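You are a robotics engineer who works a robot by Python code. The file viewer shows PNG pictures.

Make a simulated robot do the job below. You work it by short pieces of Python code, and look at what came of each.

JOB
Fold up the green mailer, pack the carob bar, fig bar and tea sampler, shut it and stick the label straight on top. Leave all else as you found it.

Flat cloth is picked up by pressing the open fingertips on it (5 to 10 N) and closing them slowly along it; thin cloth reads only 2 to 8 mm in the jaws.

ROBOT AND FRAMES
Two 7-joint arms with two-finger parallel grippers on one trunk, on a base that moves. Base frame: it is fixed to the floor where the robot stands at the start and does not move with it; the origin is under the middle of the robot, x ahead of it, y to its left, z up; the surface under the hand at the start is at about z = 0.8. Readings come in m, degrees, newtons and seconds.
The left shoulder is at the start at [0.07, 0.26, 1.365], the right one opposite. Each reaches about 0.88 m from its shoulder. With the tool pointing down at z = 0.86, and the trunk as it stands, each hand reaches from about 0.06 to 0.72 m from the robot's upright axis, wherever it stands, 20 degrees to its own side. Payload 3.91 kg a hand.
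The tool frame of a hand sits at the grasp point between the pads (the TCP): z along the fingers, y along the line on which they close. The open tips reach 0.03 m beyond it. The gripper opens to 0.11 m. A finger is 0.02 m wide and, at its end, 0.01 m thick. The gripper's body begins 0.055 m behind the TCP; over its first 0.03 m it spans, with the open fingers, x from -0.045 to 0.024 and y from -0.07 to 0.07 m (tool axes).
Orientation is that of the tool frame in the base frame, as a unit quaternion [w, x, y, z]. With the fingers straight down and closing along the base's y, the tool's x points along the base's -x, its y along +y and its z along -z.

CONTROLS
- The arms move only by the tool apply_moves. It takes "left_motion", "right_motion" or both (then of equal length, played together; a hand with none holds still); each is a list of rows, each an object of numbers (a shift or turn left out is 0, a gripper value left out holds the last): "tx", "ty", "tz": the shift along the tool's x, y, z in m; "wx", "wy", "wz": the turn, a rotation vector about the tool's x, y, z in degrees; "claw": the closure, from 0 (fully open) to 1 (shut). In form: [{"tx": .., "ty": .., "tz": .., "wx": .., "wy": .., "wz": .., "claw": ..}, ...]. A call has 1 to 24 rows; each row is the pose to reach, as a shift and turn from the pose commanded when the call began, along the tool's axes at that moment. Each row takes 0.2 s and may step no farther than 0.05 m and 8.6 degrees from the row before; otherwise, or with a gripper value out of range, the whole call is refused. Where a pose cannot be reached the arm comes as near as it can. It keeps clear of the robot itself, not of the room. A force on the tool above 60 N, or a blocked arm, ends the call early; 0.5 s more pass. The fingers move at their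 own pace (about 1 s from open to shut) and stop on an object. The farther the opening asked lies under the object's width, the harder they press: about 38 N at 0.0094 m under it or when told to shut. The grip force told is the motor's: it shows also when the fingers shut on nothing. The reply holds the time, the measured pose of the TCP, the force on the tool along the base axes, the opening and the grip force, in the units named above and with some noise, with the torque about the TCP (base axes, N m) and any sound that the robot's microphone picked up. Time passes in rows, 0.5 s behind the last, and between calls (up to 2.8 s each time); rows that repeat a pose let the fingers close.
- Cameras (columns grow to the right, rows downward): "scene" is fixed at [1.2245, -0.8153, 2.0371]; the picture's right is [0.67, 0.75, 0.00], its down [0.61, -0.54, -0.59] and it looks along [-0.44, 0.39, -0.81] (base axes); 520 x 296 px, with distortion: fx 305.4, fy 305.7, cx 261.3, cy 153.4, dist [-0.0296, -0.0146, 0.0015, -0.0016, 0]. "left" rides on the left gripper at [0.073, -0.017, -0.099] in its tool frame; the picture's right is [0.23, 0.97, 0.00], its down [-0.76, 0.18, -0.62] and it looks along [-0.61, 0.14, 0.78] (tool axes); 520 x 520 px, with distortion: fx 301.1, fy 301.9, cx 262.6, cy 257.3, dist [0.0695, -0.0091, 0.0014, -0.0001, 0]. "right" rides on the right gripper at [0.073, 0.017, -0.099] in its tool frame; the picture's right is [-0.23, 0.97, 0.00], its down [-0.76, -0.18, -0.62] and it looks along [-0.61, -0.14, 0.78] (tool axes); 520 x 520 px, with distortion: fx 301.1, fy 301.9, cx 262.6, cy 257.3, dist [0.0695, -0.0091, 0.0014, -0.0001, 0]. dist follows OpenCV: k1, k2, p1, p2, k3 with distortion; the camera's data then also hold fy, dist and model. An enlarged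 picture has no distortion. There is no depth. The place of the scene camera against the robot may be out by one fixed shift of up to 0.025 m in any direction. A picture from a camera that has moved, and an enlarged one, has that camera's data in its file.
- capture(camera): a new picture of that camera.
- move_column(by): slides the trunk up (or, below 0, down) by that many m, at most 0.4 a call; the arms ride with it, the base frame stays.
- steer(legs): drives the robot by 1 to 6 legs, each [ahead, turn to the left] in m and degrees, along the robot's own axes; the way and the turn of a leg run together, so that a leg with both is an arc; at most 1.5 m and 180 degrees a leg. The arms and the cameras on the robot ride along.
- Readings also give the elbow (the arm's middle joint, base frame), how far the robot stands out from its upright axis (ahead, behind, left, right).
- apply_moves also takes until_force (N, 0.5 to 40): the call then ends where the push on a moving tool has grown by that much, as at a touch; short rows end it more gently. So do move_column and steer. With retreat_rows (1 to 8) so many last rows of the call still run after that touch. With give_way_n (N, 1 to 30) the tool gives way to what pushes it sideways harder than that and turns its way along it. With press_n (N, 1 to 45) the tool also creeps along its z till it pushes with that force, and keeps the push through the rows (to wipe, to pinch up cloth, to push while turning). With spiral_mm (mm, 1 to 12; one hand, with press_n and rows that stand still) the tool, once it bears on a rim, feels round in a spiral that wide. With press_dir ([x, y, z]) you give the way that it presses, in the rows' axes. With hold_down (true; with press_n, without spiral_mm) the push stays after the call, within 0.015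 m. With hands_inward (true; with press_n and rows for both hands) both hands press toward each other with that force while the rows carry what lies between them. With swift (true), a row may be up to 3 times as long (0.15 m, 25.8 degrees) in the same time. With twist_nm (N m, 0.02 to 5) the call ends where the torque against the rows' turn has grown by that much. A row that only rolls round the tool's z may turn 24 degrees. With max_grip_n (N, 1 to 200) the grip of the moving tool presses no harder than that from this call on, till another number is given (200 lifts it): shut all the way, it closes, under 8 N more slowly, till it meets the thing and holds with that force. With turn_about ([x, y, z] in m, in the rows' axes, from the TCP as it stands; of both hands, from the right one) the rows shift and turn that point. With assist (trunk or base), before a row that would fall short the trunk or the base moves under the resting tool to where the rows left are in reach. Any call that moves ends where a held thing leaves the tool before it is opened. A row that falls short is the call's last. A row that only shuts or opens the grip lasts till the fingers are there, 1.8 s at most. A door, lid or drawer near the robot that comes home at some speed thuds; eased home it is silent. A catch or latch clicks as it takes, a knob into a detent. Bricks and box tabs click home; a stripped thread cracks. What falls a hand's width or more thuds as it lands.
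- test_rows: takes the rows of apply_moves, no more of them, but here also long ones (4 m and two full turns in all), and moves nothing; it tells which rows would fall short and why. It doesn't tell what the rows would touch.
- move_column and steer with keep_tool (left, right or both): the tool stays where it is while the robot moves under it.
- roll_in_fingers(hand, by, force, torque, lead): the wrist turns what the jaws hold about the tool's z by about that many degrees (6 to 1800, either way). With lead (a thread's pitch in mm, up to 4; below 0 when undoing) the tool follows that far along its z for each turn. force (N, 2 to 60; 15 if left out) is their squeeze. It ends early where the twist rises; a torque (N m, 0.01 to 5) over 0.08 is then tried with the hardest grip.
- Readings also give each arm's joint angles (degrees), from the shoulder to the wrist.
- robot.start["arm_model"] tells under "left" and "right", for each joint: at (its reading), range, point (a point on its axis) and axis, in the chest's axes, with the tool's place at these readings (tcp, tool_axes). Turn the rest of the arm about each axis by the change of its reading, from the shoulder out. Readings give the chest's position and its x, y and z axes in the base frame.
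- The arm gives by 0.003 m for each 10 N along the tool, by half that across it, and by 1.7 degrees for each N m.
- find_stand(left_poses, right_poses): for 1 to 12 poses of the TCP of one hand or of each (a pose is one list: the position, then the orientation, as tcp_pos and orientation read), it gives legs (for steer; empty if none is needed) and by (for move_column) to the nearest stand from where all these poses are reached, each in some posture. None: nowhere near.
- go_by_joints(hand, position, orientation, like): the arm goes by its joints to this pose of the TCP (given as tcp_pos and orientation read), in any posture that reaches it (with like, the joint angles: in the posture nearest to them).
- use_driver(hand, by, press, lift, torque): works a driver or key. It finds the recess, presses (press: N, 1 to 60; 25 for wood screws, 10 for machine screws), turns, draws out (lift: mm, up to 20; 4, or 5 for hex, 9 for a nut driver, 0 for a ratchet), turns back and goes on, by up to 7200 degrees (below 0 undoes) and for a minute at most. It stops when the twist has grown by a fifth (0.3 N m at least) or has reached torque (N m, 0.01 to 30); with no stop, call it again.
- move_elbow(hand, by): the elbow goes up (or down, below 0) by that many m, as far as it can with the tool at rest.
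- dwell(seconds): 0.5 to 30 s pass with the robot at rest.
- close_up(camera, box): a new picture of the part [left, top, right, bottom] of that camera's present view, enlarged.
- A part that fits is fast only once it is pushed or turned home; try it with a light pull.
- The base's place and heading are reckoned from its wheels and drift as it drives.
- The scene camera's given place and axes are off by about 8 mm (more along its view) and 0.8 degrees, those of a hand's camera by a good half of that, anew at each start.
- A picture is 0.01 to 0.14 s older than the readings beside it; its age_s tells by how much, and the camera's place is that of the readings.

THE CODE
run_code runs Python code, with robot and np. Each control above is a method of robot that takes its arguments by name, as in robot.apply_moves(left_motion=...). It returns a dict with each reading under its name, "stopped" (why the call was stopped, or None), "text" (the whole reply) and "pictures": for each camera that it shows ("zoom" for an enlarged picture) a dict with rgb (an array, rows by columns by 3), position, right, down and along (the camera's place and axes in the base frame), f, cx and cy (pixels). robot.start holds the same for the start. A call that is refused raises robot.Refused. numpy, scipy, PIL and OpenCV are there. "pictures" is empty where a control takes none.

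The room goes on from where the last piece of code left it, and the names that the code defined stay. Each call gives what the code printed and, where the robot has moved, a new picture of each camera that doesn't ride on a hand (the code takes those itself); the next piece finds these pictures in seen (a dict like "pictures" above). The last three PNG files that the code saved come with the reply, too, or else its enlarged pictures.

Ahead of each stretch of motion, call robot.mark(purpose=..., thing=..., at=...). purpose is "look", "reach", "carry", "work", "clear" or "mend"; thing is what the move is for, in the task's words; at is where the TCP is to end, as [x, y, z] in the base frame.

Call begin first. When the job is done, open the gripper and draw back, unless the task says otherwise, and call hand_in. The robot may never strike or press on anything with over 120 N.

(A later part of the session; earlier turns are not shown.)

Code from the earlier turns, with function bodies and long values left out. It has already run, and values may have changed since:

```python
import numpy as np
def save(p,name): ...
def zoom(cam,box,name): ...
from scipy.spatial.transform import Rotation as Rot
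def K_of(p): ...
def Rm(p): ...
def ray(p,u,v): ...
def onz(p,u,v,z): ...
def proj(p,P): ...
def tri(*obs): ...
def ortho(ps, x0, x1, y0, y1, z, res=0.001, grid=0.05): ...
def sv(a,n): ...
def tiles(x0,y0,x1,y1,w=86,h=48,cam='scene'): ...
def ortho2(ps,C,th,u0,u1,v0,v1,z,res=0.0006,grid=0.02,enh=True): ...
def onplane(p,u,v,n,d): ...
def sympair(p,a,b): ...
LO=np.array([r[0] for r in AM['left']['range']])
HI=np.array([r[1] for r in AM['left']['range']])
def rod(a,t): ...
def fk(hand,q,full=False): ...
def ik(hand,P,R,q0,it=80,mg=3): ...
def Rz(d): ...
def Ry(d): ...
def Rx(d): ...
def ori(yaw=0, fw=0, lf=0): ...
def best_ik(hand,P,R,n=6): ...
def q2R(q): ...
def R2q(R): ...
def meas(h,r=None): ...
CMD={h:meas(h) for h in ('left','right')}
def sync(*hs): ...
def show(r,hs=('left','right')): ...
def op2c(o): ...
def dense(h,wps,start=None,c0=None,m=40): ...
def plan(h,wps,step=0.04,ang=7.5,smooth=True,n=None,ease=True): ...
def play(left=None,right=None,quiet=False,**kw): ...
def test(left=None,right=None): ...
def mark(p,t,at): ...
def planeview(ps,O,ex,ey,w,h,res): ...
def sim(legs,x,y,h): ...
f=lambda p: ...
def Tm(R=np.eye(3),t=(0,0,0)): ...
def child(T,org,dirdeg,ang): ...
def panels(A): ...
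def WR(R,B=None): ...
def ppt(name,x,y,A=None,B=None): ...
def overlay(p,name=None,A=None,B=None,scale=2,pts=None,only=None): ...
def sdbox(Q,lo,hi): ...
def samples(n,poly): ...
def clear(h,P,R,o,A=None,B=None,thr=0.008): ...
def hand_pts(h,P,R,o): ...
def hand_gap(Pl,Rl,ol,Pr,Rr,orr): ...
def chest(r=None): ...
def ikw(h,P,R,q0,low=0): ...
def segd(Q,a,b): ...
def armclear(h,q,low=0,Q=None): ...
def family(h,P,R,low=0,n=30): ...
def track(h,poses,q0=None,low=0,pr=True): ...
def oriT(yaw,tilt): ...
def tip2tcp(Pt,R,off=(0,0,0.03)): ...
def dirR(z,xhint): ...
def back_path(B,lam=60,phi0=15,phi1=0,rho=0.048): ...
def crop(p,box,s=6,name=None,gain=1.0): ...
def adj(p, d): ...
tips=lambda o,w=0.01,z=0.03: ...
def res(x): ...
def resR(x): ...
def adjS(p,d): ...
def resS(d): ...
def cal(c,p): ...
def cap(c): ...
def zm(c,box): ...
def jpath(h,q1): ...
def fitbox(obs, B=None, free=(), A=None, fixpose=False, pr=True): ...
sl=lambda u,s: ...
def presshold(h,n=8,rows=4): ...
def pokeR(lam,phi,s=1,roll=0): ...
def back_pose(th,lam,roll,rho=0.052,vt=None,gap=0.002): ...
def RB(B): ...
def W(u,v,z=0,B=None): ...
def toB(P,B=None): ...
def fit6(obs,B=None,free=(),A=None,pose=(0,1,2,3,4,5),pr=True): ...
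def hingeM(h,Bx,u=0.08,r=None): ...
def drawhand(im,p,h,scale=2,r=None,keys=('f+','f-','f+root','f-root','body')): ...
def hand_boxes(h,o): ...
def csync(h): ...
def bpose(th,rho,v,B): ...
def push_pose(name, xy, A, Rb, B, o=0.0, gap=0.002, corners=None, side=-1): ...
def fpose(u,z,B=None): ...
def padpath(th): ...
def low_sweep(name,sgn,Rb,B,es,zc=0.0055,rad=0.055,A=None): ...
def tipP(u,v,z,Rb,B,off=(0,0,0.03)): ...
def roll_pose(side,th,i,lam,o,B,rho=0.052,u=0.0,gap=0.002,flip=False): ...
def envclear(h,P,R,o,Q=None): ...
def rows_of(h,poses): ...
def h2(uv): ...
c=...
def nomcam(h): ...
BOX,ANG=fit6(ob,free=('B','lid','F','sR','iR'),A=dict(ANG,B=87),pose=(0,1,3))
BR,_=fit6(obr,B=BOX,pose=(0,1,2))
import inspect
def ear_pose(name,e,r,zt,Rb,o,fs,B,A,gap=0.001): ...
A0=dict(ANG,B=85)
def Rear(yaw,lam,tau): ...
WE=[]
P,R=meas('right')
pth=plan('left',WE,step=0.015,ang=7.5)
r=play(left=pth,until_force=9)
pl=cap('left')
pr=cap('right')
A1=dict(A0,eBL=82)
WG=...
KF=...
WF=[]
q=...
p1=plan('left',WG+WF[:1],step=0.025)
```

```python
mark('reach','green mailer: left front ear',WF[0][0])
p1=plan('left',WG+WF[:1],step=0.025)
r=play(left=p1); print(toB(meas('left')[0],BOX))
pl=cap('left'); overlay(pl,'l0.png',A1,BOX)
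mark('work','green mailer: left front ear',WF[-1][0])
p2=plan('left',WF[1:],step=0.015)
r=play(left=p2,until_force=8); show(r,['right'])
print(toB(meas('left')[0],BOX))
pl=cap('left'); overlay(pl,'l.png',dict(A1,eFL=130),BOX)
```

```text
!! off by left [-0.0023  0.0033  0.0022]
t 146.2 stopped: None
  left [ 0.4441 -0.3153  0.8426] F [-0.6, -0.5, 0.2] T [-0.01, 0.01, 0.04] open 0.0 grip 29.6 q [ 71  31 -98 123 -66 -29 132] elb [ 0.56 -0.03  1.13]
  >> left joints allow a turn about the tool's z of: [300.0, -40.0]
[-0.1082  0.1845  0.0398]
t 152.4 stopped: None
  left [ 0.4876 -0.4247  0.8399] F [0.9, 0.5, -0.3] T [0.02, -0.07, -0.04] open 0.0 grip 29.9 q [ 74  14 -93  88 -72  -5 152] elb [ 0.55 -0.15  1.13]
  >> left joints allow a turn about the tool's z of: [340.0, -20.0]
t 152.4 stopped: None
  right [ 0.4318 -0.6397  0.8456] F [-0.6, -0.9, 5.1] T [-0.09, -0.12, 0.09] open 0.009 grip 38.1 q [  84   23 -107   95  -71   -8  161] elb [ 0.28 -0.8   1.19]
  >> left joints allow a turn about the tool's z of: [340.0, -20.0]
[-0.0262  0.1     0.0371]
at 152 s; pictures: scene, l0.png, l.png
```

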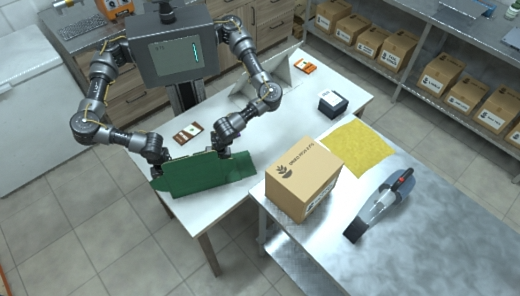

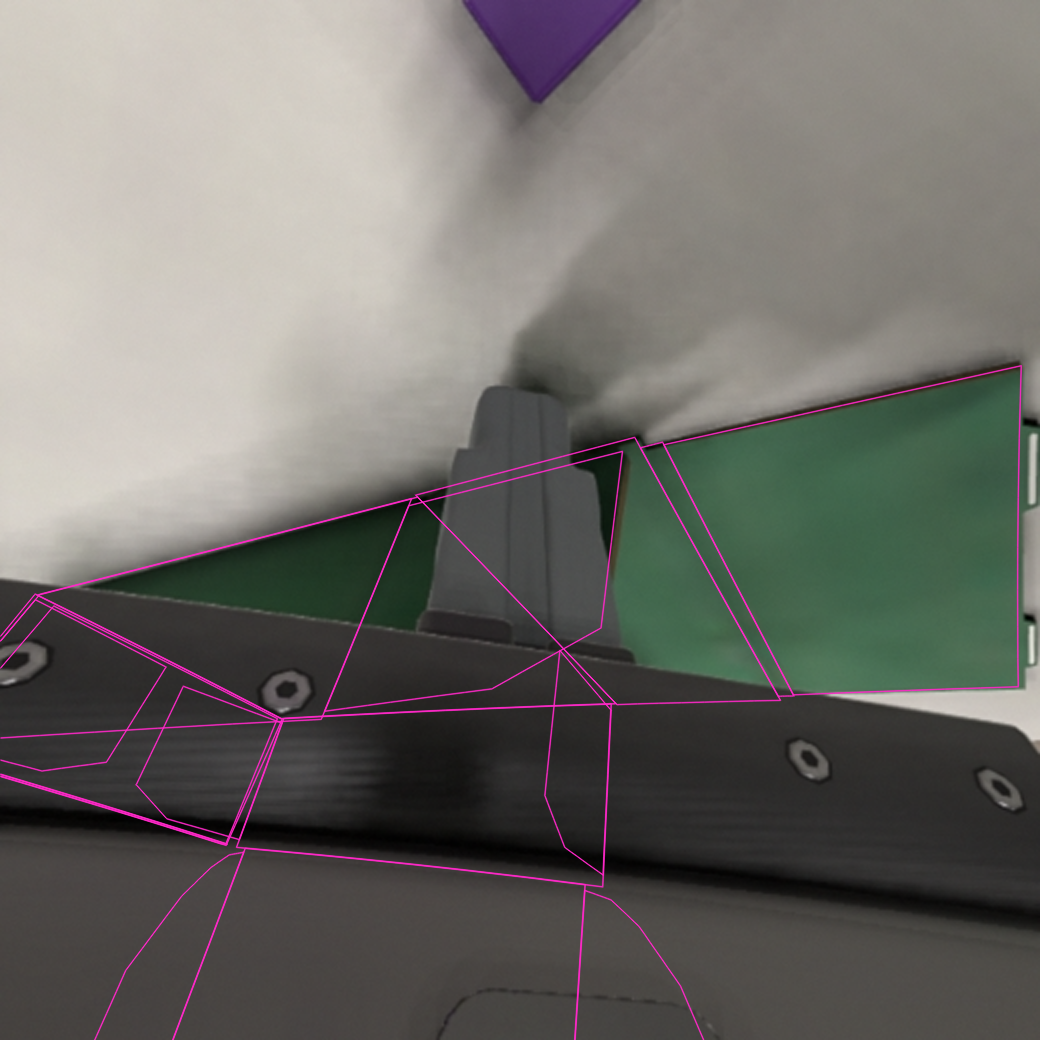

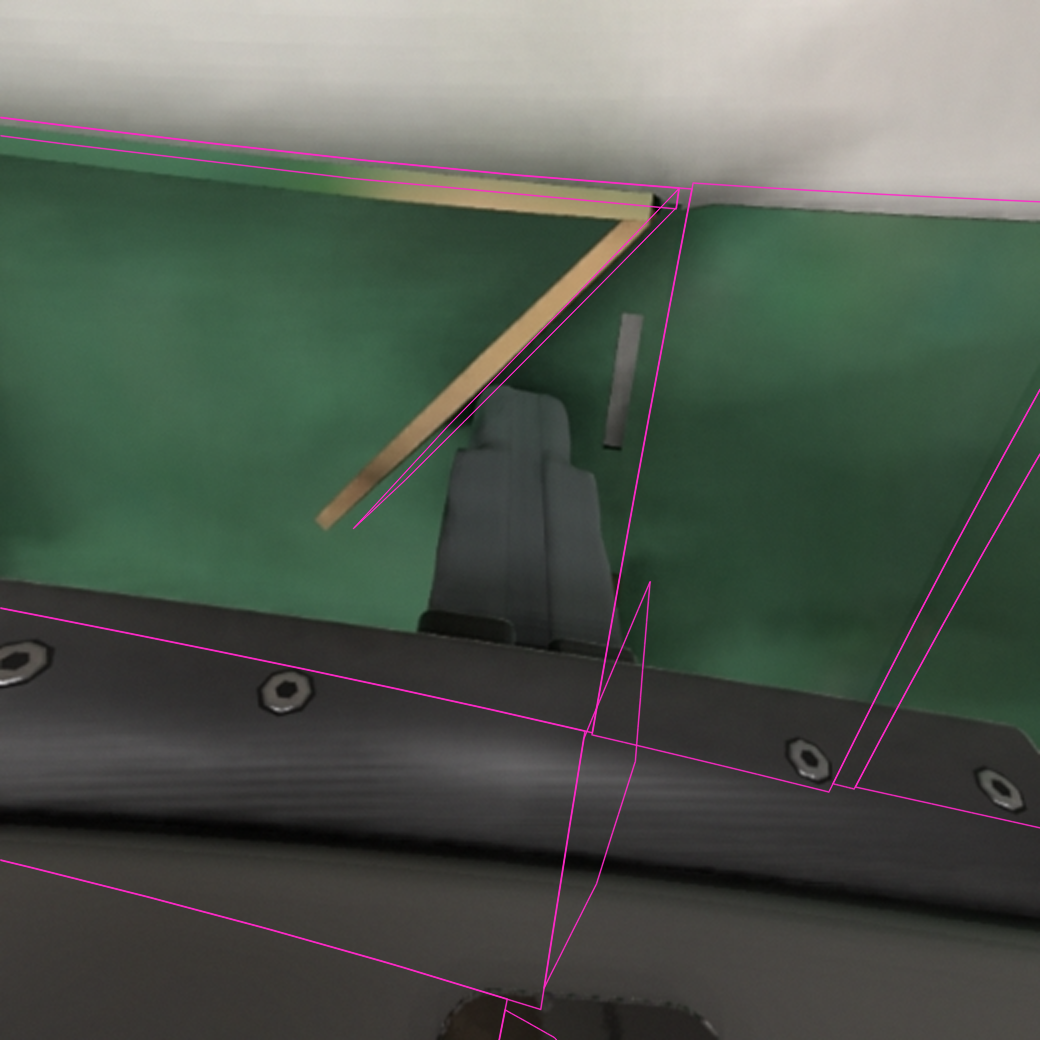

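```python
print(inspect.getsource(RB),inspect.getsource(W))
ANG.update(B=85,eFL=83,eBL=83)
def lowz(P,R,w=0.07):
    cs=[(x,y,z) for x in (-0.045,0.024) for y in (-w,w) for z in (-0.055,-0.085)]+[(x,y,0.03) for x in(-.01,.01) for y in(-.01,.01)]
    return min((P+R@np.array(c))[2] for c in cs)-0.8005
WO=[(*tipP(-0.024,0.135,0.010,ori(-7,-4,-17),BOX),1.0),(*tipP(-0.02,0.20,0.018,ori(-3,-1,-28),BOX),1.0),(*tipP(-0.008,0.27,0.02,ori(0,0,-39),BOX),1.0),(*tipP(-0.004,0.297,0.017,ori(0,0,-43),BOX),1.0)]
q=None
for w in WO: print(np.round(toB(w[0],BOX),3),clear('left',w[0],w[1],0,ANG,BOX,0.007),envclear('left',w[0],w[1],0),'low %.3f'%lowz(w[0],w[1])); q=track('left',[w],q)
KL=[(14,12,45,0),(21,21,48,0),(30,27,51,0),(41,31,53,0),(52,34,53,0.016),(63,36,52,0.036),(73,37,49,0.05),(82,40,46,0.064),(88,46,41,0.073),(89,56,36,0.073),(89,67,31,0.072),(89,79,26,0.07),(89,91,22,0.068),(89,102,18,0.065),(89,113,15,0.061),(89,125,11,0.055),(89,137,8,0.048),(89,149,4,0.039),(89,160,2,0.032)]
for k in KL:
    w=roll_pose('L',*k,BOX,u=-0.004)
    print(k,np.round(toB(w[0],BOX),3),clear('left',w[0],w[1],k[3],dict(ANG,sL=k[0],iL=k[1]),BOX,0.004),envclear('left',w[0],w[1],k[3]),'low %.3f'%lowz(w[0],w[1]),end=''); q=track('left',[w],q)
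```

```text
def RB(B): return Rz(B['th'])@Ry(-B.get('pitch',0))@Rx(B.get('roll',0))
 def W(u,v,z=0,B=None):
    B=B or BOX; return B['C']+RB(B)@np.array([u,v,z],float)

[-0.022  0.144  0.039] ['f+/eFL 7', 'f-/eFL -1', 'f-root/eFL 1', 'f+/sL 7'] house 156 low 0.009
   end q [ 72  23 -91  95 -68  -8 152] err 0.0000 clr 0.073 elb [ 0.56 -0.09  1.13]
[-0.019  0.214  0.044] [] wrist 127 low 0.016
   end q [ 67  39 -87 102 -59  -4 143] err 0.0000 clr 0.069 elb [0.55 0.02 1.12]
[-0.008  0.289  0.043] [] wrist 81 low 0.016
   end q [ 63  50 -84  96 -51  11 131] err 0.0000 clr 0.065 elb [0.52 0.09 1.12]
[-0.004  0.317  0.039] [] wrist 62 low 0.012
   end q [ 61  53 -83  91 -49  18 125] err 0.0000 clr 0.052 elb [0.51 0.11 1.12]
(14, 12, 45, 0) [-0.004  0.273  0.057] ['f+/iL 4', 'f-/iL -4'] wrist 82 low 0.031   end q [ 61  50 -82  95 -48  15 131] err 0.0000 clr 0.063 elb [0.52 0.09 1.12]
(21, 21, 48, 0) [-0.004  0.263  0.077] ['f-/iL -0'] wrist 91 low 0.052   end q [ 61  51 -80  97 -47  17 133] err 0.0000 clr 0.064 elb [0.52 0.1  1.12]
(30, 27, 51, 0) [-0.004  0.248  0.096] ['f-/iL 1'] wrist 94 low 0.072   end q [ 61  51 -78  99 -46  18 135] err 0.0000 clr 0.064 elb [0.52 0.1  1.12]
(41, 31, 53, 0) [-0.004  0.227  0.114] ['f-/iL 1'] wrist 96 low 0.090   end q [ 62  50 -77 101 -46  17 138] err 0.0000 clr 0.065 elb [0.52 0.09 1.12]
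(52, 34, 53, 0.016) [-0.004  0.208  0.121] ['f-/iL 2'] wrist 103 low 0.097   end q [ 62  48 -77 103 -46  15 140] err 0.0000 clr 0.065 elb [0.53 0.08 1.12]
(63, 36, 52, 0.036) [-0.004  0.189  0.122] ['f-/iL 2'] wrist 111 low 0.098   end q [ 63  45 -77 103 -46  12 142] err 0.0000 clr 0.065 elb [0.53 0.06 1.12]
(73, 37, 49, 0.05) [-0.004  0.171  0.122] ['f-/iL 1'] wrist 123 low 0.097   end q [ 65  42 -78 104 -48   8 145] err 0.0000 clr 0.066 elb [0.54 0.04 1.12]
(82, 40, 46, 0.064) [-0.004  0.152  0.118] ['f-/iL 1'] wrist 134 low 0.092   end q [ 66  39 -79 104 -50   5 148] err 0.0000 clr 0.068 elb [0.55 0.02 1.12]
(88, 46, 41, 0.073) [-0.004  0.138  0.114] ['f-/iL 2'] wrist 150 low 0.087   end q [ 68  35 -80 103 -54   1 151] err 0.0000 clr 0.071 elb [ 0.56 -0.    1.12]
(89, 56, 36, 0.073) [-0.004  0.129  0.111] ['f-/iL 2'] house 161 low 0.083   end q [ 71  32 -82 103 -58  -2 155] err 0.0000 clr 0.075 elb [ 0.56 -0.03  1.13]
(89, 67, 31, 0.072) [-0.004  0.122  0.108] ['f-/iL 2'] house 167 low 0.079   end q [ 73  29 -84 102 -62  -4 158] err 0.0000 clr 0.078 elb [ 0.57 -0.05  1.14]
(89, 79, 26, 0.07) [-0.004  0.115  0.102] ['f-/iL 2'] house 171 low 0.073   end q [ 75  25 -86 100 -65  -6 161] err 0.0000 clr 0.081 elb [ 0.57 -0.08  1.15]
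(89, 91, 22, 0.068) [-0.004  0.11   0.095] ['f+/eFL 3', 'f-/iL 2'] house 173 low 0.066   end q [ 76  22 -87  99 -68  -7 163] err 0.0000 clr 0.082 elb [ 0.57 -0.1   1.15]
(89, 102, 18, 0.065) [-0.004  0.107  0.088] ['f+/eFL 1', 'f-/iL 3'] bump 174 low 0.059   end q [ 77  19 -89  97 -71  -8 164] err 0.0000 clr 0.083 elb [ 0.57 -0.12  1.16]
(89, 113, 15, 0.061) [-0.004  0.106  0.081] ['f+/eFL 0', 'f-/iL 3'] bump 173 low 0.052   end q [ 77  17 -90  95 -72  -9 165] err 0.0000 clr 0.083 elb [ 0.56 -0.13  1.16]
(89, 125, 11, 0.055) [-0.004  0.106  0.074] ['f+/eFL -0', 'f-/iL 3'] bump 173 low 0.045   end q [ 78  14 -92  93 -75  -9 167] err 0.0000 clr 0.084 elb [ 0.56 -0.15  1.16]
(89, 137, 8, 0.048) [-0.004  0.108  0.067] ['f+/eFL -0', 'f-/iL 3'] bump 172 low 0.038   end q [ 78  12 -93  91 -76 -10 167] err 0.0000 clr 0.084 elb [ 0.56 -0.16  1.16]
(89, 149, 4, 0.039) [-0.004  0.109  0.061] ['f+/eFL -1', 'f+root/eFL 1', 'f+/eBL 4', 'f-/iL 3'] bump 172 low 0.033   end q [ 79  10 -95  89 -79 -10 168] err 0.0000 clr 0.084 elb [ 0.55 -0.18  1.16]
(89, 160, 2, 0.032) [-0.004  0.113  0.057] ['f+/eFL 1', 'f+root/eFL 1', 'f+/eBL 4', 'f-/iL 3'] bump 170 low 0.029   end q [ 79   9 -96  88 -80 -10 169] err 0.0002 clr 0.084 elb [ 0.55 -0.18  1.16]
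at 152 s; pictures: none, as the robot has not moved
```

```python
PR0,RR0=CMD['right']
def rtilt(a,dz=0.0):
    ax=RB(BR)[:,0]; M=Rot.from_rotvec(np.radians(a)*ax).as_matrix(); o=W(0,-0.1225,-0.002,BR)
    return o+M@(PR0-o)+[0,0,dz],M@RR0,1.0
pl_=plan('left',WO,step=0.028); n=len(pl_); print(n,[round(toB(p[0]+p[1][:,2]*0.03,BOX)[1],3) for p in pl_])
k=next(i for i,p in enumerate(pl_) if toB(p[0]+p[1][:,2]*0.03,BOX)[1]>0.28)
pr_=[rtilt(0)]*k+[rtilt(a,dz) for a,dz in ((1.5,0.0005),(3.5,0.001),(5.5,0.0015),(6.5,0.0015))]
test(left=pl_,right=pr_)
mark('reach','green mailer: left side flap',WO[-1][0])
r=play(left=pl_,right=pr_)
pl=cap('left')
def tiltB(B,a):
    M=Rot.from_rotvec(np.radians(a)*RB(B)[:,0]).as_matrix(); o=W(0,-0.1225,-0.002,B); return dict(B,C=o+M@(B['C']-o),roll=a)
overlay(pl,'l.png',ANG,tiltB(BOX,5))
z=zm('scene',[140,110,300,210]); overlay(z,'s.png',ANG,tiltB(BOX,5))
```

```text
9 [np.float64(0.109), np.float64(0.135), np.float64(0.161), np.float64(0.186), np.float64(0.211), np.float64(0.236), np.float64(0.262), np.float64(0.287), np.float64(0.297)]
TEST 11 rows: every row is in reach
t 155.0 stopped: None
  left [ 0.5898 -0.2317  0.8437] F [0.3, 0.7, -0.6] T [0.03, 0.0, -0.01] open 0.0 grip 29.3 q [ 60  53 -82  92 -50  18 125] elb [0.51 0.11 1.12]
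  right [ 0.4302 -0.6459  0.8457] F [0.5, 0.6, -1.0] T [-0.12, 0.07, 0.01] open 0.009 grip 37.6 q [  82   28 -105   97  -66   -7  157] elb [ 0.25 -0.82  1.19]
  >> left joints allow a turn about the tool's z of: [320.0, -50.0] | right joints allow a turn about the tool's z of: [20.0, -340.0]
at 155 s; pictures: scene, l.png, s.png
```

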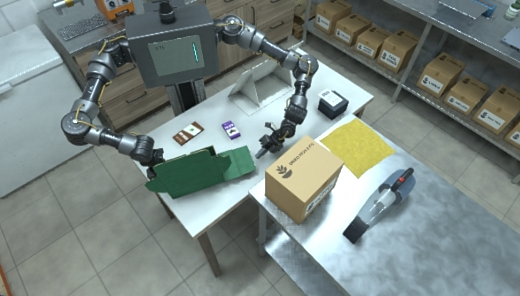

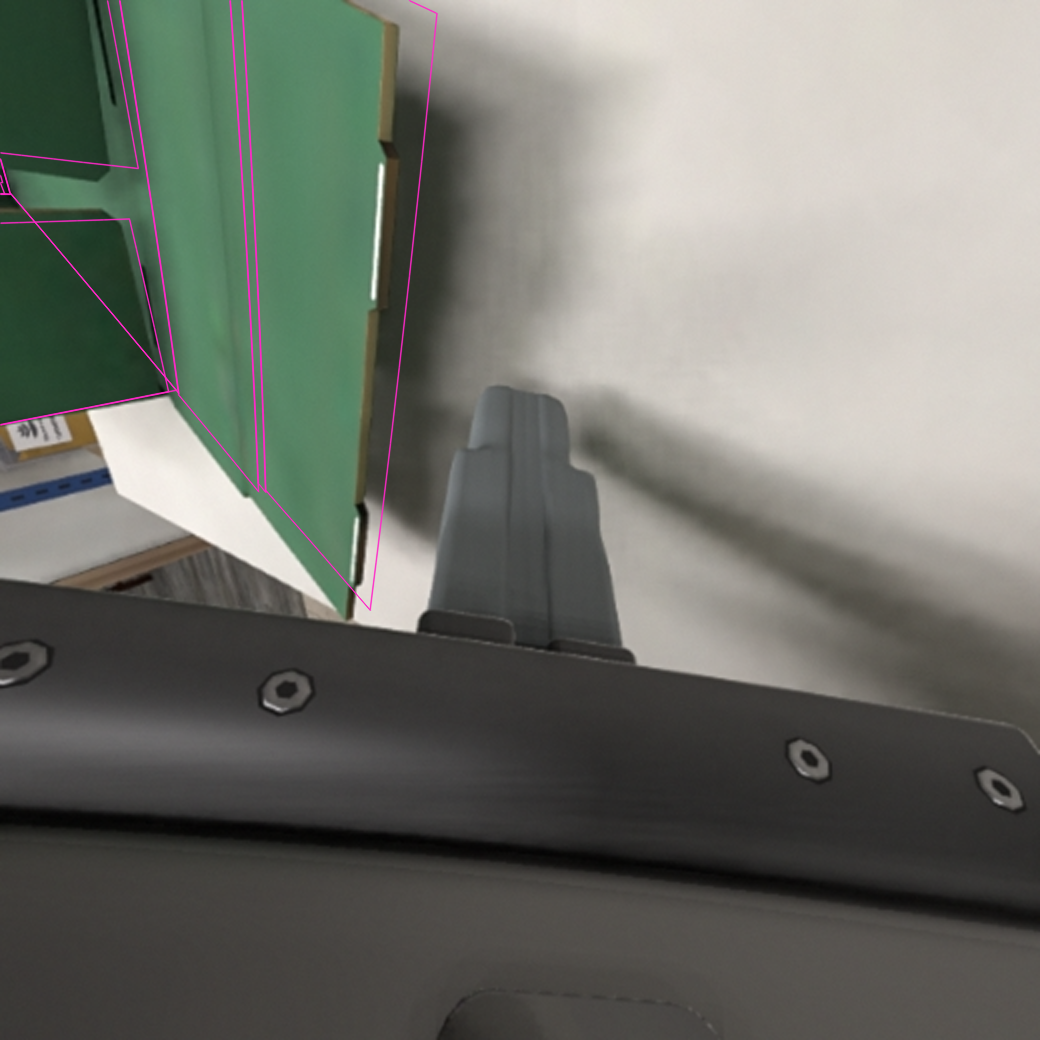

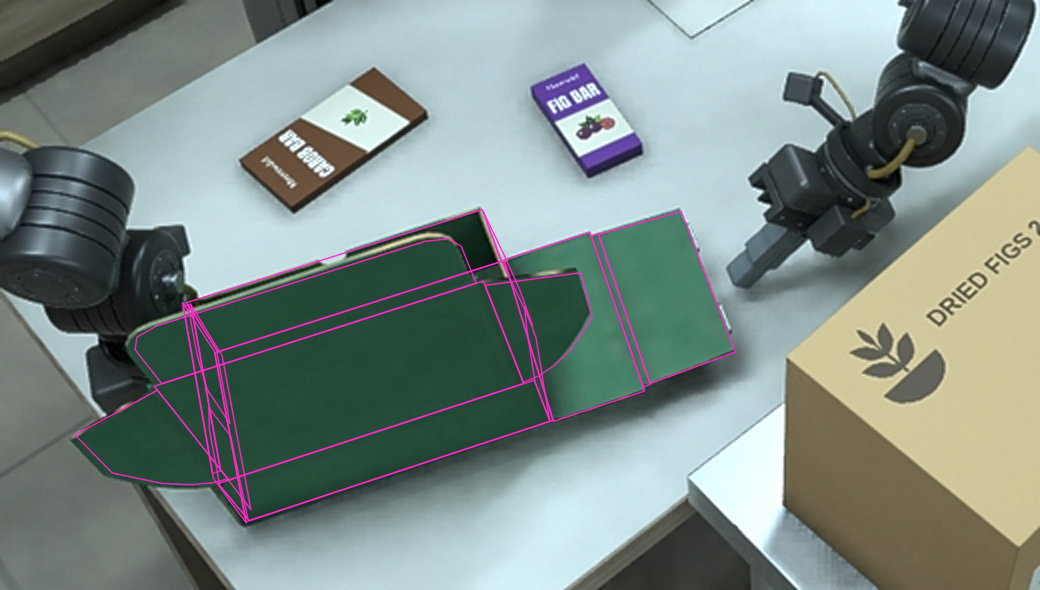

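```python
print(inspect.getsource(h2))
sv(crop(pl,[0,0,130,220],5,2.0),'c.png') if False else None
c=crop(pl,[0,0,130,220],5,2.0)
print(type(c))
try: sv(c,'c.png')
except Exception as e: print(e)
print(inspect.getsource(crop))
```

```text
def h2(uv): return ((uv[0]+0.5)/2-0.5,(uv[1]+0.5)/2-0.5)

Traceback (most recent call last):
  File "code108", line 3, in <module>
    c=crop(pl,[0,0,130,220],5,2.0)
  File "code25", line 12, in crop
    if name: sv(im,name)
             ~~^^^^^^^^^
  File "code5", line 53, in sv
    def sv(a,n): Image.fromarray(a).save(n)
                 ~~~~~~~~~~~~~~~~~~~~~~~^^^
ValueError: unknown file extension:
at 155 s; pictures: none, as the robot has not moved
```

```python
obs=[(pl,'iL',(0.071,0.073),h2((387,22))),(pl,'iL',(0.071,-0.073),h2((347,617))),(pl,'sL',(0.074,-0.081),h2((246,496))),(pl,'sL',(0,-0.081),h2((172,395)))]
print([np.round(proj(pl,ppt(n,*xy,B=tiltB(BOX,6.3)))[0]*2+.5) for _,n,xy,_ in obs])
BT,_=fit6(obs,tiltB(BOX,6.3),pose=(0,1,2,3,5))
zl=zm('left',[0,0,130,220]); overlay(zl,'z.png',ANG,BT)
print(toB(ppt('iL',0.071,0,B=BT),BOX), toB(meas('left')[0]+meas('left')[1][:,2]*0.03,BOX))
```

```text
[array([389.,  -2.]), array([343., 621.]), array([238., 496.]), array([164., 397.])]
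box [ 0.4753 -0.5322  0.8103] th -22.3 pitch 0.0 roll 6.9 {} res [ 0.7 -0.1 -1.  -0.4 -0.8 -0.6  0.6  1.4]
[0.0029 0.2665 0.0403] [-0.0056  0.297   0.0189]
at 155 s; pictures: z.png
```

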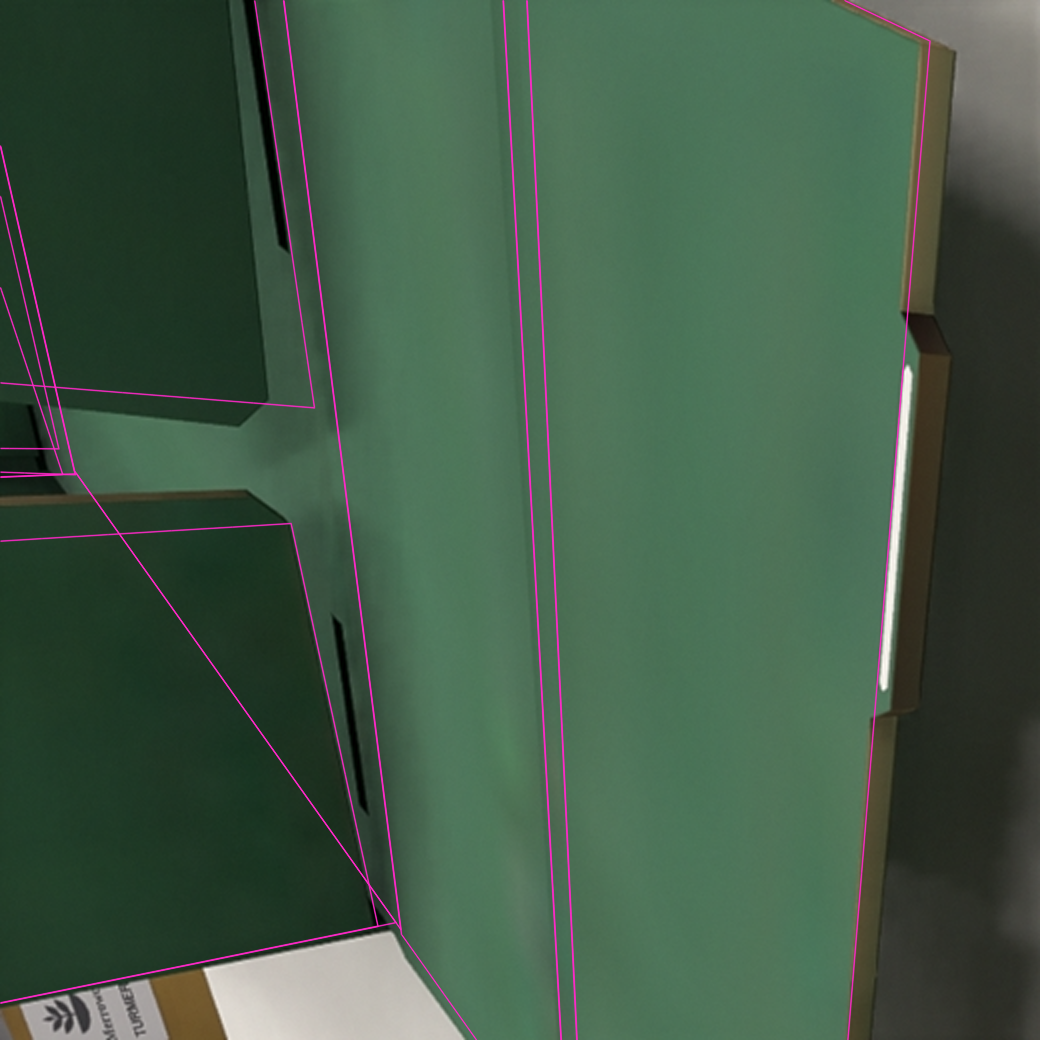

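```python
ANG.update(eFL=88,eBL=85)
BOX=dict(BOX,C=W(0.002,-0.003,0,BOX))
UL=-0.004
w_in=[(*tipP(UL,0.277,0.011,ori(0,0,-44),BOX),1.0),(*tipP(UL,0.256,0.012,ori(0,0,-44),BOX),1.0)]
w_up=[roll_pose('L',*k,BOX,u=UL) for k in KL[:9]]
pl_=plan('left',w_in+w_up,step=0.018,ang=4); n=len(pl_)
tz=[toB(p[0]+p[1][:,2]*0.03,BOX) for p in pl_]; print(n,np.round(np.array(tz)[:,1:],3).tolist())
al=[float(np.interp(t[2],[0.02,0.075],[6.5,-0.6])) if i>1 else 6.5 for i,t in enumerate(tz)]
pr_=[rtilt(a,0.0015*max(a,0)/6.5) for a in al]; print(np.round(al,1))
test(left=pl_,right=pr_)
mark('work','green mailer: left side flap',w_up[-1][0])
r=play(left=pl_,right=pr_,until_force=12)
print(toB(meas('left')[0],BOX),toB(w_up[-1][0],BOX))
pl=cap('left'); overlay(pl,'l.png',dict(ANG,sL=88,iL=46),BOX)
z=zm('scene',[140,110,300,210]); overlay(z,'s.png',dict(ANG,sL=88,iL=46),BOX)
```

```text
15 [[0.29, 0.013], [0.273, 0.011], [0.256, 0.012], [0.253, 0.029], [0.247, 0.047], [0.238, 0.062], [0.226, 0.077], [0.213, 0.089], [0.198, 0.099], [0.182, 0.103], [0.165, 0.103], [0.148, 0.102], [0.132, 0.098], [0.121, 0.093], [0.118, 0.091]]
[ 6.5  6.5  6.5  5.4  3.1  1.  -0.6 -0.6 -0.6 -0.6 -0.6 -0.6 -0.6 -0.6 -0.6]
TEST 15 rows: every row is in reach
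t 164.9 stopped: None
  left [ 0.5208 -0.4017  0.9157] F [1.3, 2.7, -0.4] T [-0.02, 0.01, 0.03] open 0.0723 grip 0.1 q [ 68  35 -80 103 -55   1 152] elb [ 0.55 -0.01  1.12]
  right [ 0.4317 -0.6422  0.8443] F [-1.4, -2.2, 2.3] T [0.03, -0.24, 0.09] open 0.009 grip 37.9 q [  84   23 -107   95  -72   -8  161] elb [ 0.28 -0.8   1.19]
  >> left joints allow a turn about the tool's z of: [340.0, -20.0] | right joints allow a turn about the tool's z of: [10.0, -340.0] | heard: click, click
[-0.0063  0.137   0.1129] [-0.004  0.138  0.114]
at 165 s; pictures: scene, l.png, s.png
```

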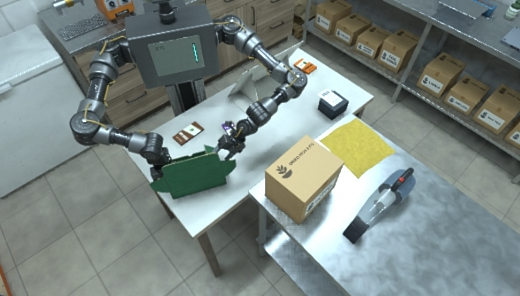

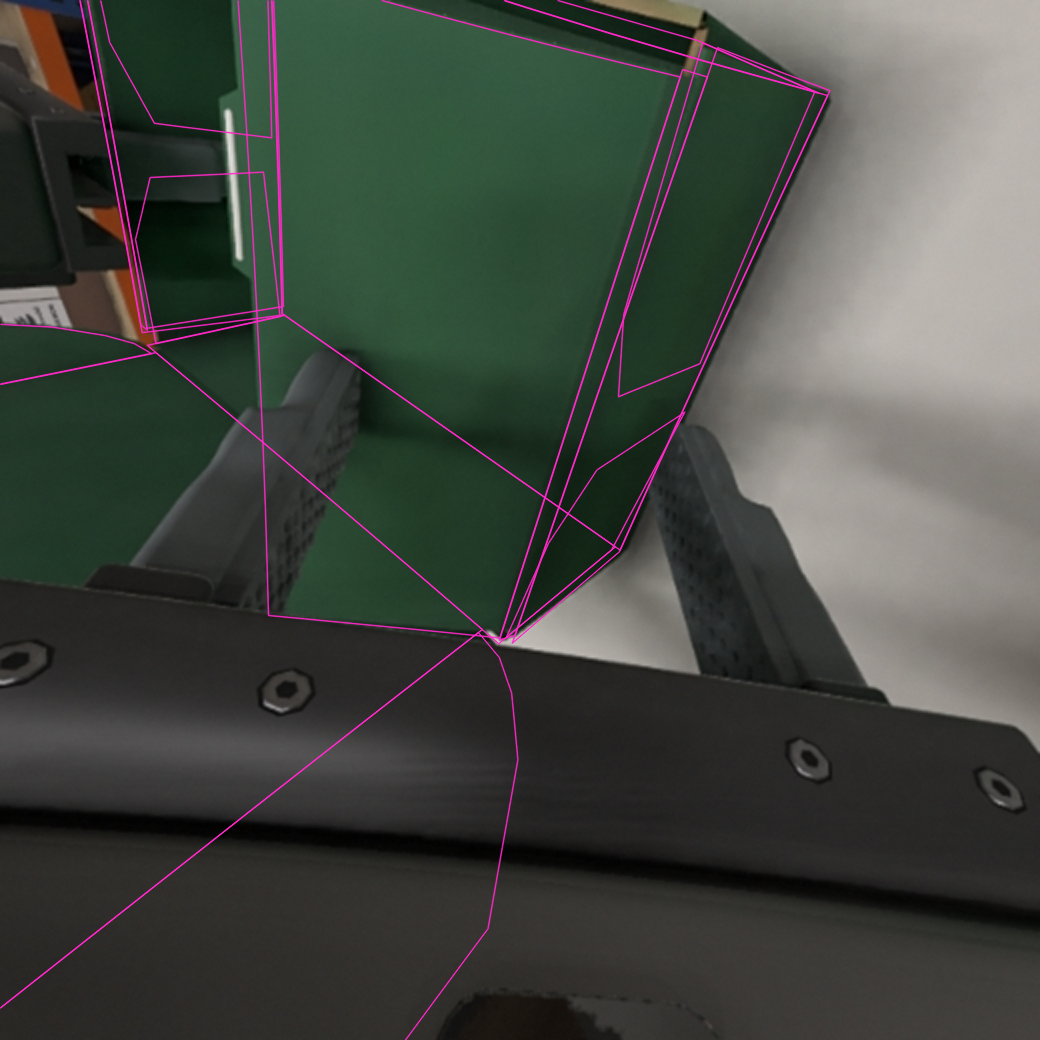

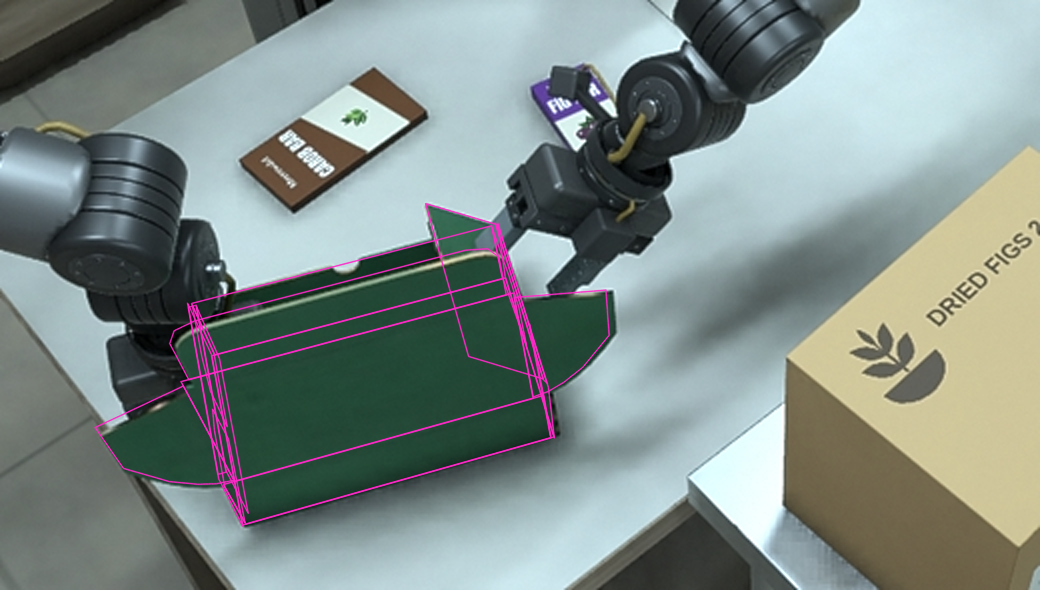

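```python
K3=[(89,56,36,0.073,0.052),(89,67,31,0.072,0.052),(89,79,26,0.07,0.052),(89,91,22,0.068,0.052),(89,102,18,0.066,0.053),(89,113,15,0.063,0.054),(89,125,11,0.058,0.055),(89,137,8,0.051,0.057),(89,149,4,0.042,0.059),(89,160,1,0.033,0.061)]
w3=[roll_pose('L',*k[:4],BOX,rho=k[4],u=UL) for k in K3]
for w,k in zip(w3,K3): print(k,np.round(toB(w[0],BOX),3),clear('left',w[0],w[1],k[3],dict(ANG,sL=90,iL=k[1],eFL=90,eBL=90),BOX,0.004))
pl_=plan('left',w3,step=0.01,ang=4); test(left=pl_)
mark('work','green mailer: left side panel',w3[-1][0])
r=play(left=pl_,until_force=11); show(r,['right'])
print(toB(meas('left')[0],BOX),toB(w3[-1][0],BOX))
pl=cap('left'); overlay(pl,'l.png',dict(ANG,sL=89,iL=160,eFL=90,eBL=90),BOX)
```

```text
(89, 56, 36, 0.073, 0.052) [-0.004  0.129  0.111] ['f-/iL 4']
(89, 67, 31, 0.072, 0.052) [-0.004  0.122  0.108] ['f-/iL 3']
(89, 79, 26, 0.07, 0.052) [-0.004  0.115  0.102] ['f-/iL 3']
(89, 91, 22, 0.068, 0.052) [-0.004  0.11   0.095] ['f-/iL 3']
(89, 102, 18, 0.066, 0.053) [-0.004  0.107  0.088] ['f-/iL 3']
(89, 113, 15, 0.063, 0.054) [-0.004  0.105  0.08 ] ['f-/iL 3']
(89, 125, 11, 0.058, 0.055) [-0.004  0.105  0.072] ['f-/iL 3']
(89, 137, 8, 0.051, 0.057) [-0.004  0.106  0.063] ['f-/iL 2']
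(89, 149, 4, 0.042, 0.059) [-0.004  0.107  0.055] ['f-/iL 3']
(89, 160, 1, 0.033, 0.061) [-0.004  0.11   0.049] ['f-/iL 2']
TEST 12 rows: every row is in reach
t 168.6 stopped: stopped in row 11 (left hand): the force on the tool changed by as much as was asked; the commanded pose now lies on the row's line, as far along as the tool got
  left [ 0.5102 -0.4275  0.8676] F [1.0, 5.0, 0.2] T [0.12, -0.01, 0.01] open 0.0389 grip 4.4 q [ 78  10 -95  89 -77 -10 168] elb [ 0.56 -0.17  1.16]
  >> left joints allow a turn about the tool's z of: [360.0, 0.0] | stopped in row 11 (left hand): the force on the tool changed by as much as was asked; the commanded pose now lies on the row's line, as far along as the tool got
t 168.6 stopped: stopped in row 11 (left hand): the force on the tool changed by as much as was asked; the commanded pose now lies on the row's line, as far along as the tool got
  right [ 0.4321 -0.6433  0.8453] F [-2.3, -5.8, 0.8] T [0.1, -0.14, 0.09] open 0.009 grip 37.9 q [  83   24 -107   94  -71   -8  160] elb [ 0.28 -0.8   1.19]
  >> left joints allow a turn about the tool's z of: [360.0, 0.0] | stopped in row 11 (left hand): the force on the tool changed by as much as was asked; the commanded pose now lies on the row's line, as far along as the tool got
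[-0.0062  0.1091  0.0648] [-0.004   0.1102  0.0486]
at 169 s; pictures: scene, l.png
```

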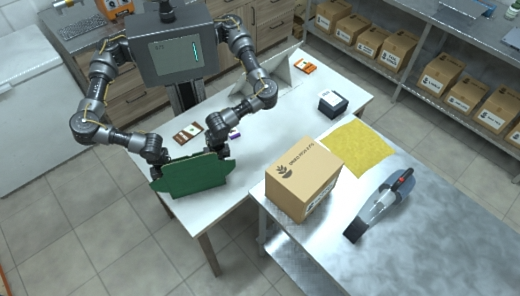

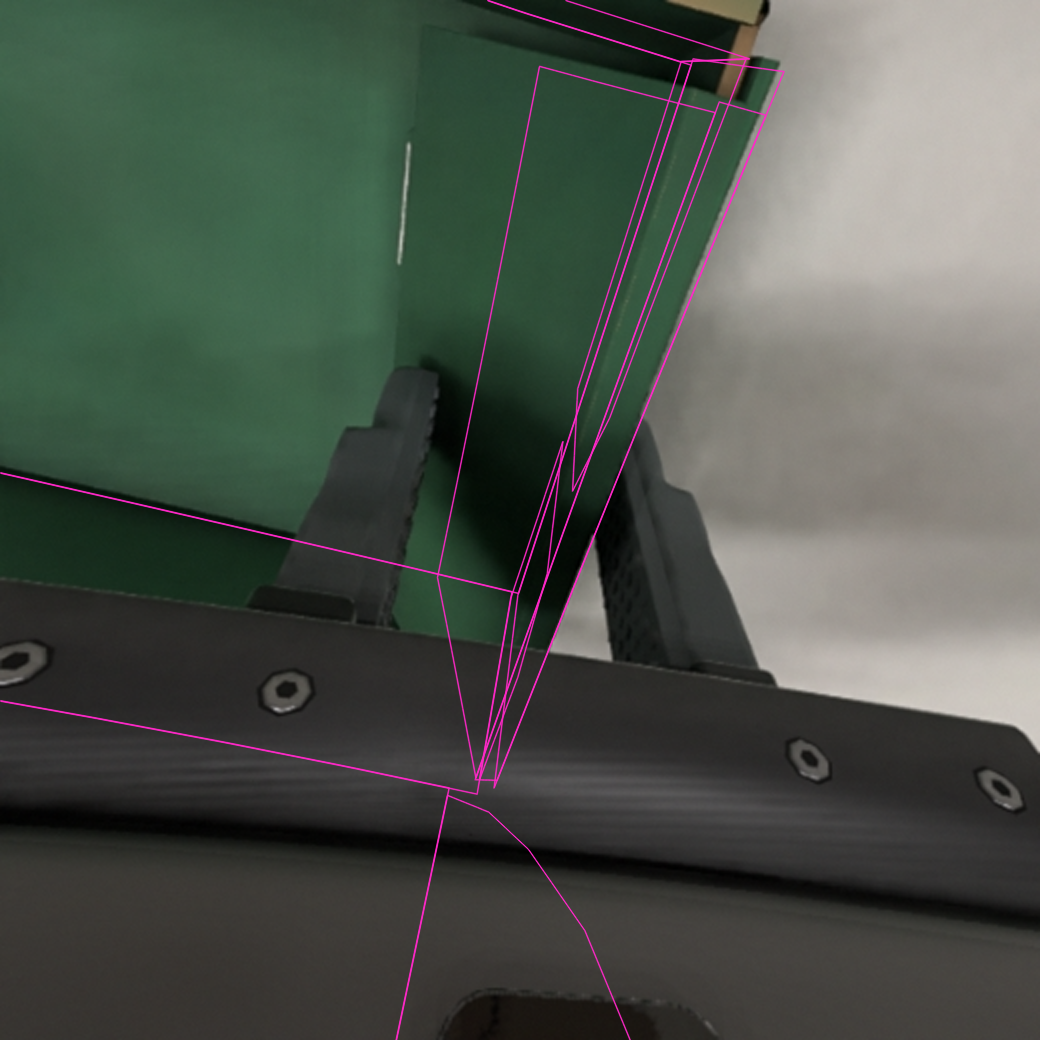

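```python
P,R=meas('left'); print(np.degrees(Rot.from_matrix(RB(BOX).T@R@ori(0).T).as_rotvec()), toB(P+R@[0,0.0195,0.03],BOX))
w4=[(*tipP(UL,0.1085,0.024,ori(0,-3,-3),BOX),op2c(0.039)),(*tipP(UL,0.1105,0.018,ori(0,-6,-1),BOX),op2c(0.034)),(*tipP(UL,0.1125,0.0135,ori(0,-7,0),BOX),op2c(0.029))]
q=None
for w in w4: q=track('left',[w],q); print(clear('left',w[0],w[1],0.03,dict(ANG,sL=90,iL=165,eFL=90,eBL=90),BOX,0.01))
pl_=plan('left',w4,step=0.008,ang=3,ease=False); test(left=pl_)
mark('work','green mailer: left side panel',w4[-1][0])
r=play(left=pl_,until_force=12); show(r,['right'])
P,R=meas('left'); print(toB(P+R[:,2]*0.03,BOX))
pl=cap('left'); overlay(pl,'l.png',dict(ANG,sL=90,iL=164,eFL=90,eBL=90),BOX)
```

```text
[-6.2509  0.2773 -0.1584] [-0.0063  0.1252  0.0329]
   end q [ 78   8 -96  83 -79  -7 165] err 0.0000 clr 0.086 elb [ 0.55 -0.19  1.16]
['f+/eFL 5', 'f+root/eFL 6', 'f+/eBL 5', 'f+root/eBL 7', 'f+/sL 2', 'f+root/sL 3', 'f+root/pL 5', 'f-/iL 8']
   end q [ 78   5 -97  78 -80  -3 162] err 0.0000 clr 0.086 elb [ 0.54 -0.21  1.16]
['f+/eFL 7', 'f+root/eFL 7', 'f+/eBL 7', 'f+root/eBL 7', 'f+/sL 4', 'f+root/sL 4', 'f+root/pL 5', 'f-/iL 5']
   end q [ 78   4 -98  75 -81  -2 161] err 0.0002 clr 0.086 elb [ 0.54 -0.21  1.16]
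['f+/eFL 8', 'f+root/eFL 8', 'f+/eBL 9', 'f+root/eBL 9', 'f+/sL 6', 'f+root/sL 6', 'f+root/pL 6', 'f-/iL 1', 'f-root/iL 8']
TEST 4 rows: every row is in reach
t 170.3 stopped: stopped in row 4 (left hand): the force on the tool changed by as much as was asked; the commanded pose now lies on the row's line, as far along as the tool got
  left [ 0.5146 -0.4289  0.8468] F [0.2, 2.1, 1.0] T [-0.03, 0.0, 0.02] open 0.0295 grip 1.8 q [  83    4 -105   79  -75    2  165] elb [ 0.54 -0.21  1.18]
  >> left joints allow a turn about the tool's z of: [360.0, -10.0] | stopped in row 4 (left hand): the force on the tool changed by as much as was asked; the commanded pose now lies on the row's line, as far along as the tool got
t 170.3 stopped: stopped in row 4 (left hand): the force on the tool changed by as much as was asked; the commanded pose now lies on the row's line, as far along as the tool got
  right [ 0.4318 -0.6424  0.8456] F [-0.6, -1.3, 0.2] T [-0.05, 0.0, 0.04] open 0.009 grip 38.0 q [  84   24 -106   95  -72   -8  161] elb [ 0.28 -0.8   1.19]
  >> left joints allow a turn about the tool's z of: [360.0, -10.0] | stopped in row 4 (left hand): the force on the tool changed by as much as was asked; the commanded pose now lies on the row's line, as far along as the tool got
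[-0.0049  0.1094  0.0142]
at 170 s; pictures: scene, l.png
```

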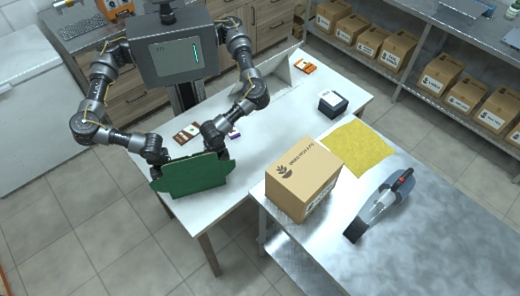

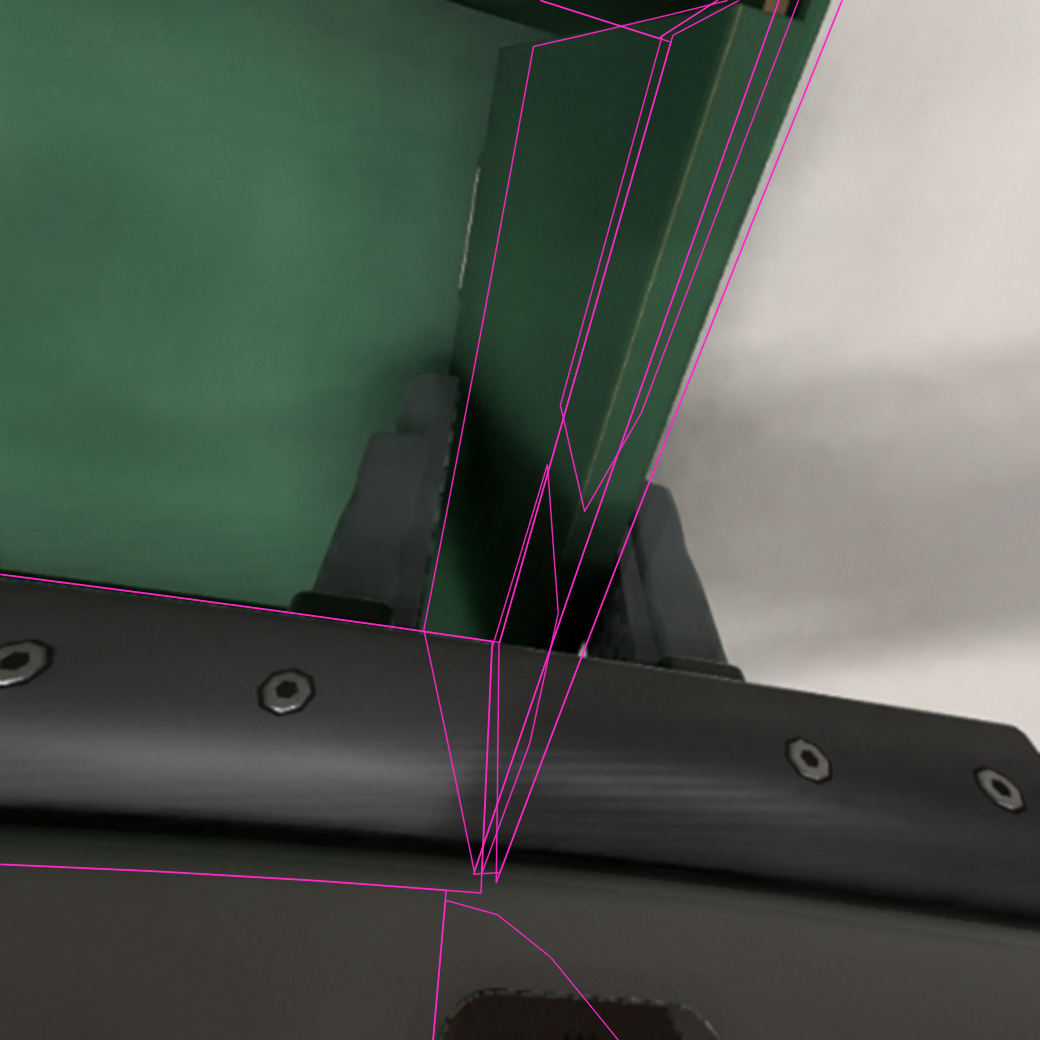

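```python
sync('left')
wp=[(0.112,op2c(0.022)),(0.115,op2c(0.014)),(0.1175,1.0),(0.1175,1.0)]
pth=[(*tipP(UL,v,0.014,ori(0,-7,0),BOX),c) for v,c in wp]
mark('work','green mailer: left side tabs',pth[-1][0])
r=play(left=pth,until_force=25,max_grip_n=200)
P,R=meas('left'); print(toB(P+R[:,2]*0.03,BOX))
if r['left_opening']<0.0105 and 'click' not in r['text']:
    csync('left'); P,R=CMD['left']
    pth=[(P,R,1.0),(P-[0,0,0.0015],R,1.0),(P-[0,0,0.003],R,1.0),(P-[0,0,0.005],R,1.0)]
    r=play(left=pth,until_force=22,max_grip_n=8)
show(r,['right'])
pl=cap('left'); overlay(pl,'l.png',dict(ANG,sL=90,iL=180,eFL=90,eBL=90),BOX)
z1=zm('right',[205,40,295,160]); sv(np.clip(z1['rgb']*2.2,0,255).astype(np.uint8),'z1.png')
```

```text
t 172.2 stopped: None
  left [ 0.5199 -0.4229  0.8489] F [3.7, 7.6, 5.9] T [0.15, 0.44, -0.01] open 0.0087 grip 33.6 q [  84    4 -106   79  -74    4  165] elb [ 0.54 -0.21  1.19]
  >> left joints allow a turn about the tool's z of: [360.0, -10.0]
[-0.0027  0.1172  0.0163]
  !! off by left [0.0016 0.0021 0.0056]
t 173.2 stopped: None
  left [ 0.5208 -0.4219  0.8477] F [2.0, 5.1, 14.3] T [0.24, -0.07, -0.05] open 0.0097 grip 9.8 q [  84    4 -107   79  -74    4  165] elb [ 0.55 -0.21  1.19]
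  >> left joints allow a turn about the tool's z of: [360.0, -10.0] | heard: click, click
t 173.2 stopped: None
  right [ 0.4313 -0.6442  0.8449] F [-0.6, -5.0, -0.1] T [-0.03, 0.07, -0.05] open 0.009 grip 37.8 q [  84   24 -106   95  -72   -8  161] elb [ 0.28 -0.8   1.19]
  >> left joints allow a turn about the tool's z of: [360.0, -10.0] | heard: click, click
at 173 s; pictures: scene, l.png, z1.png
```

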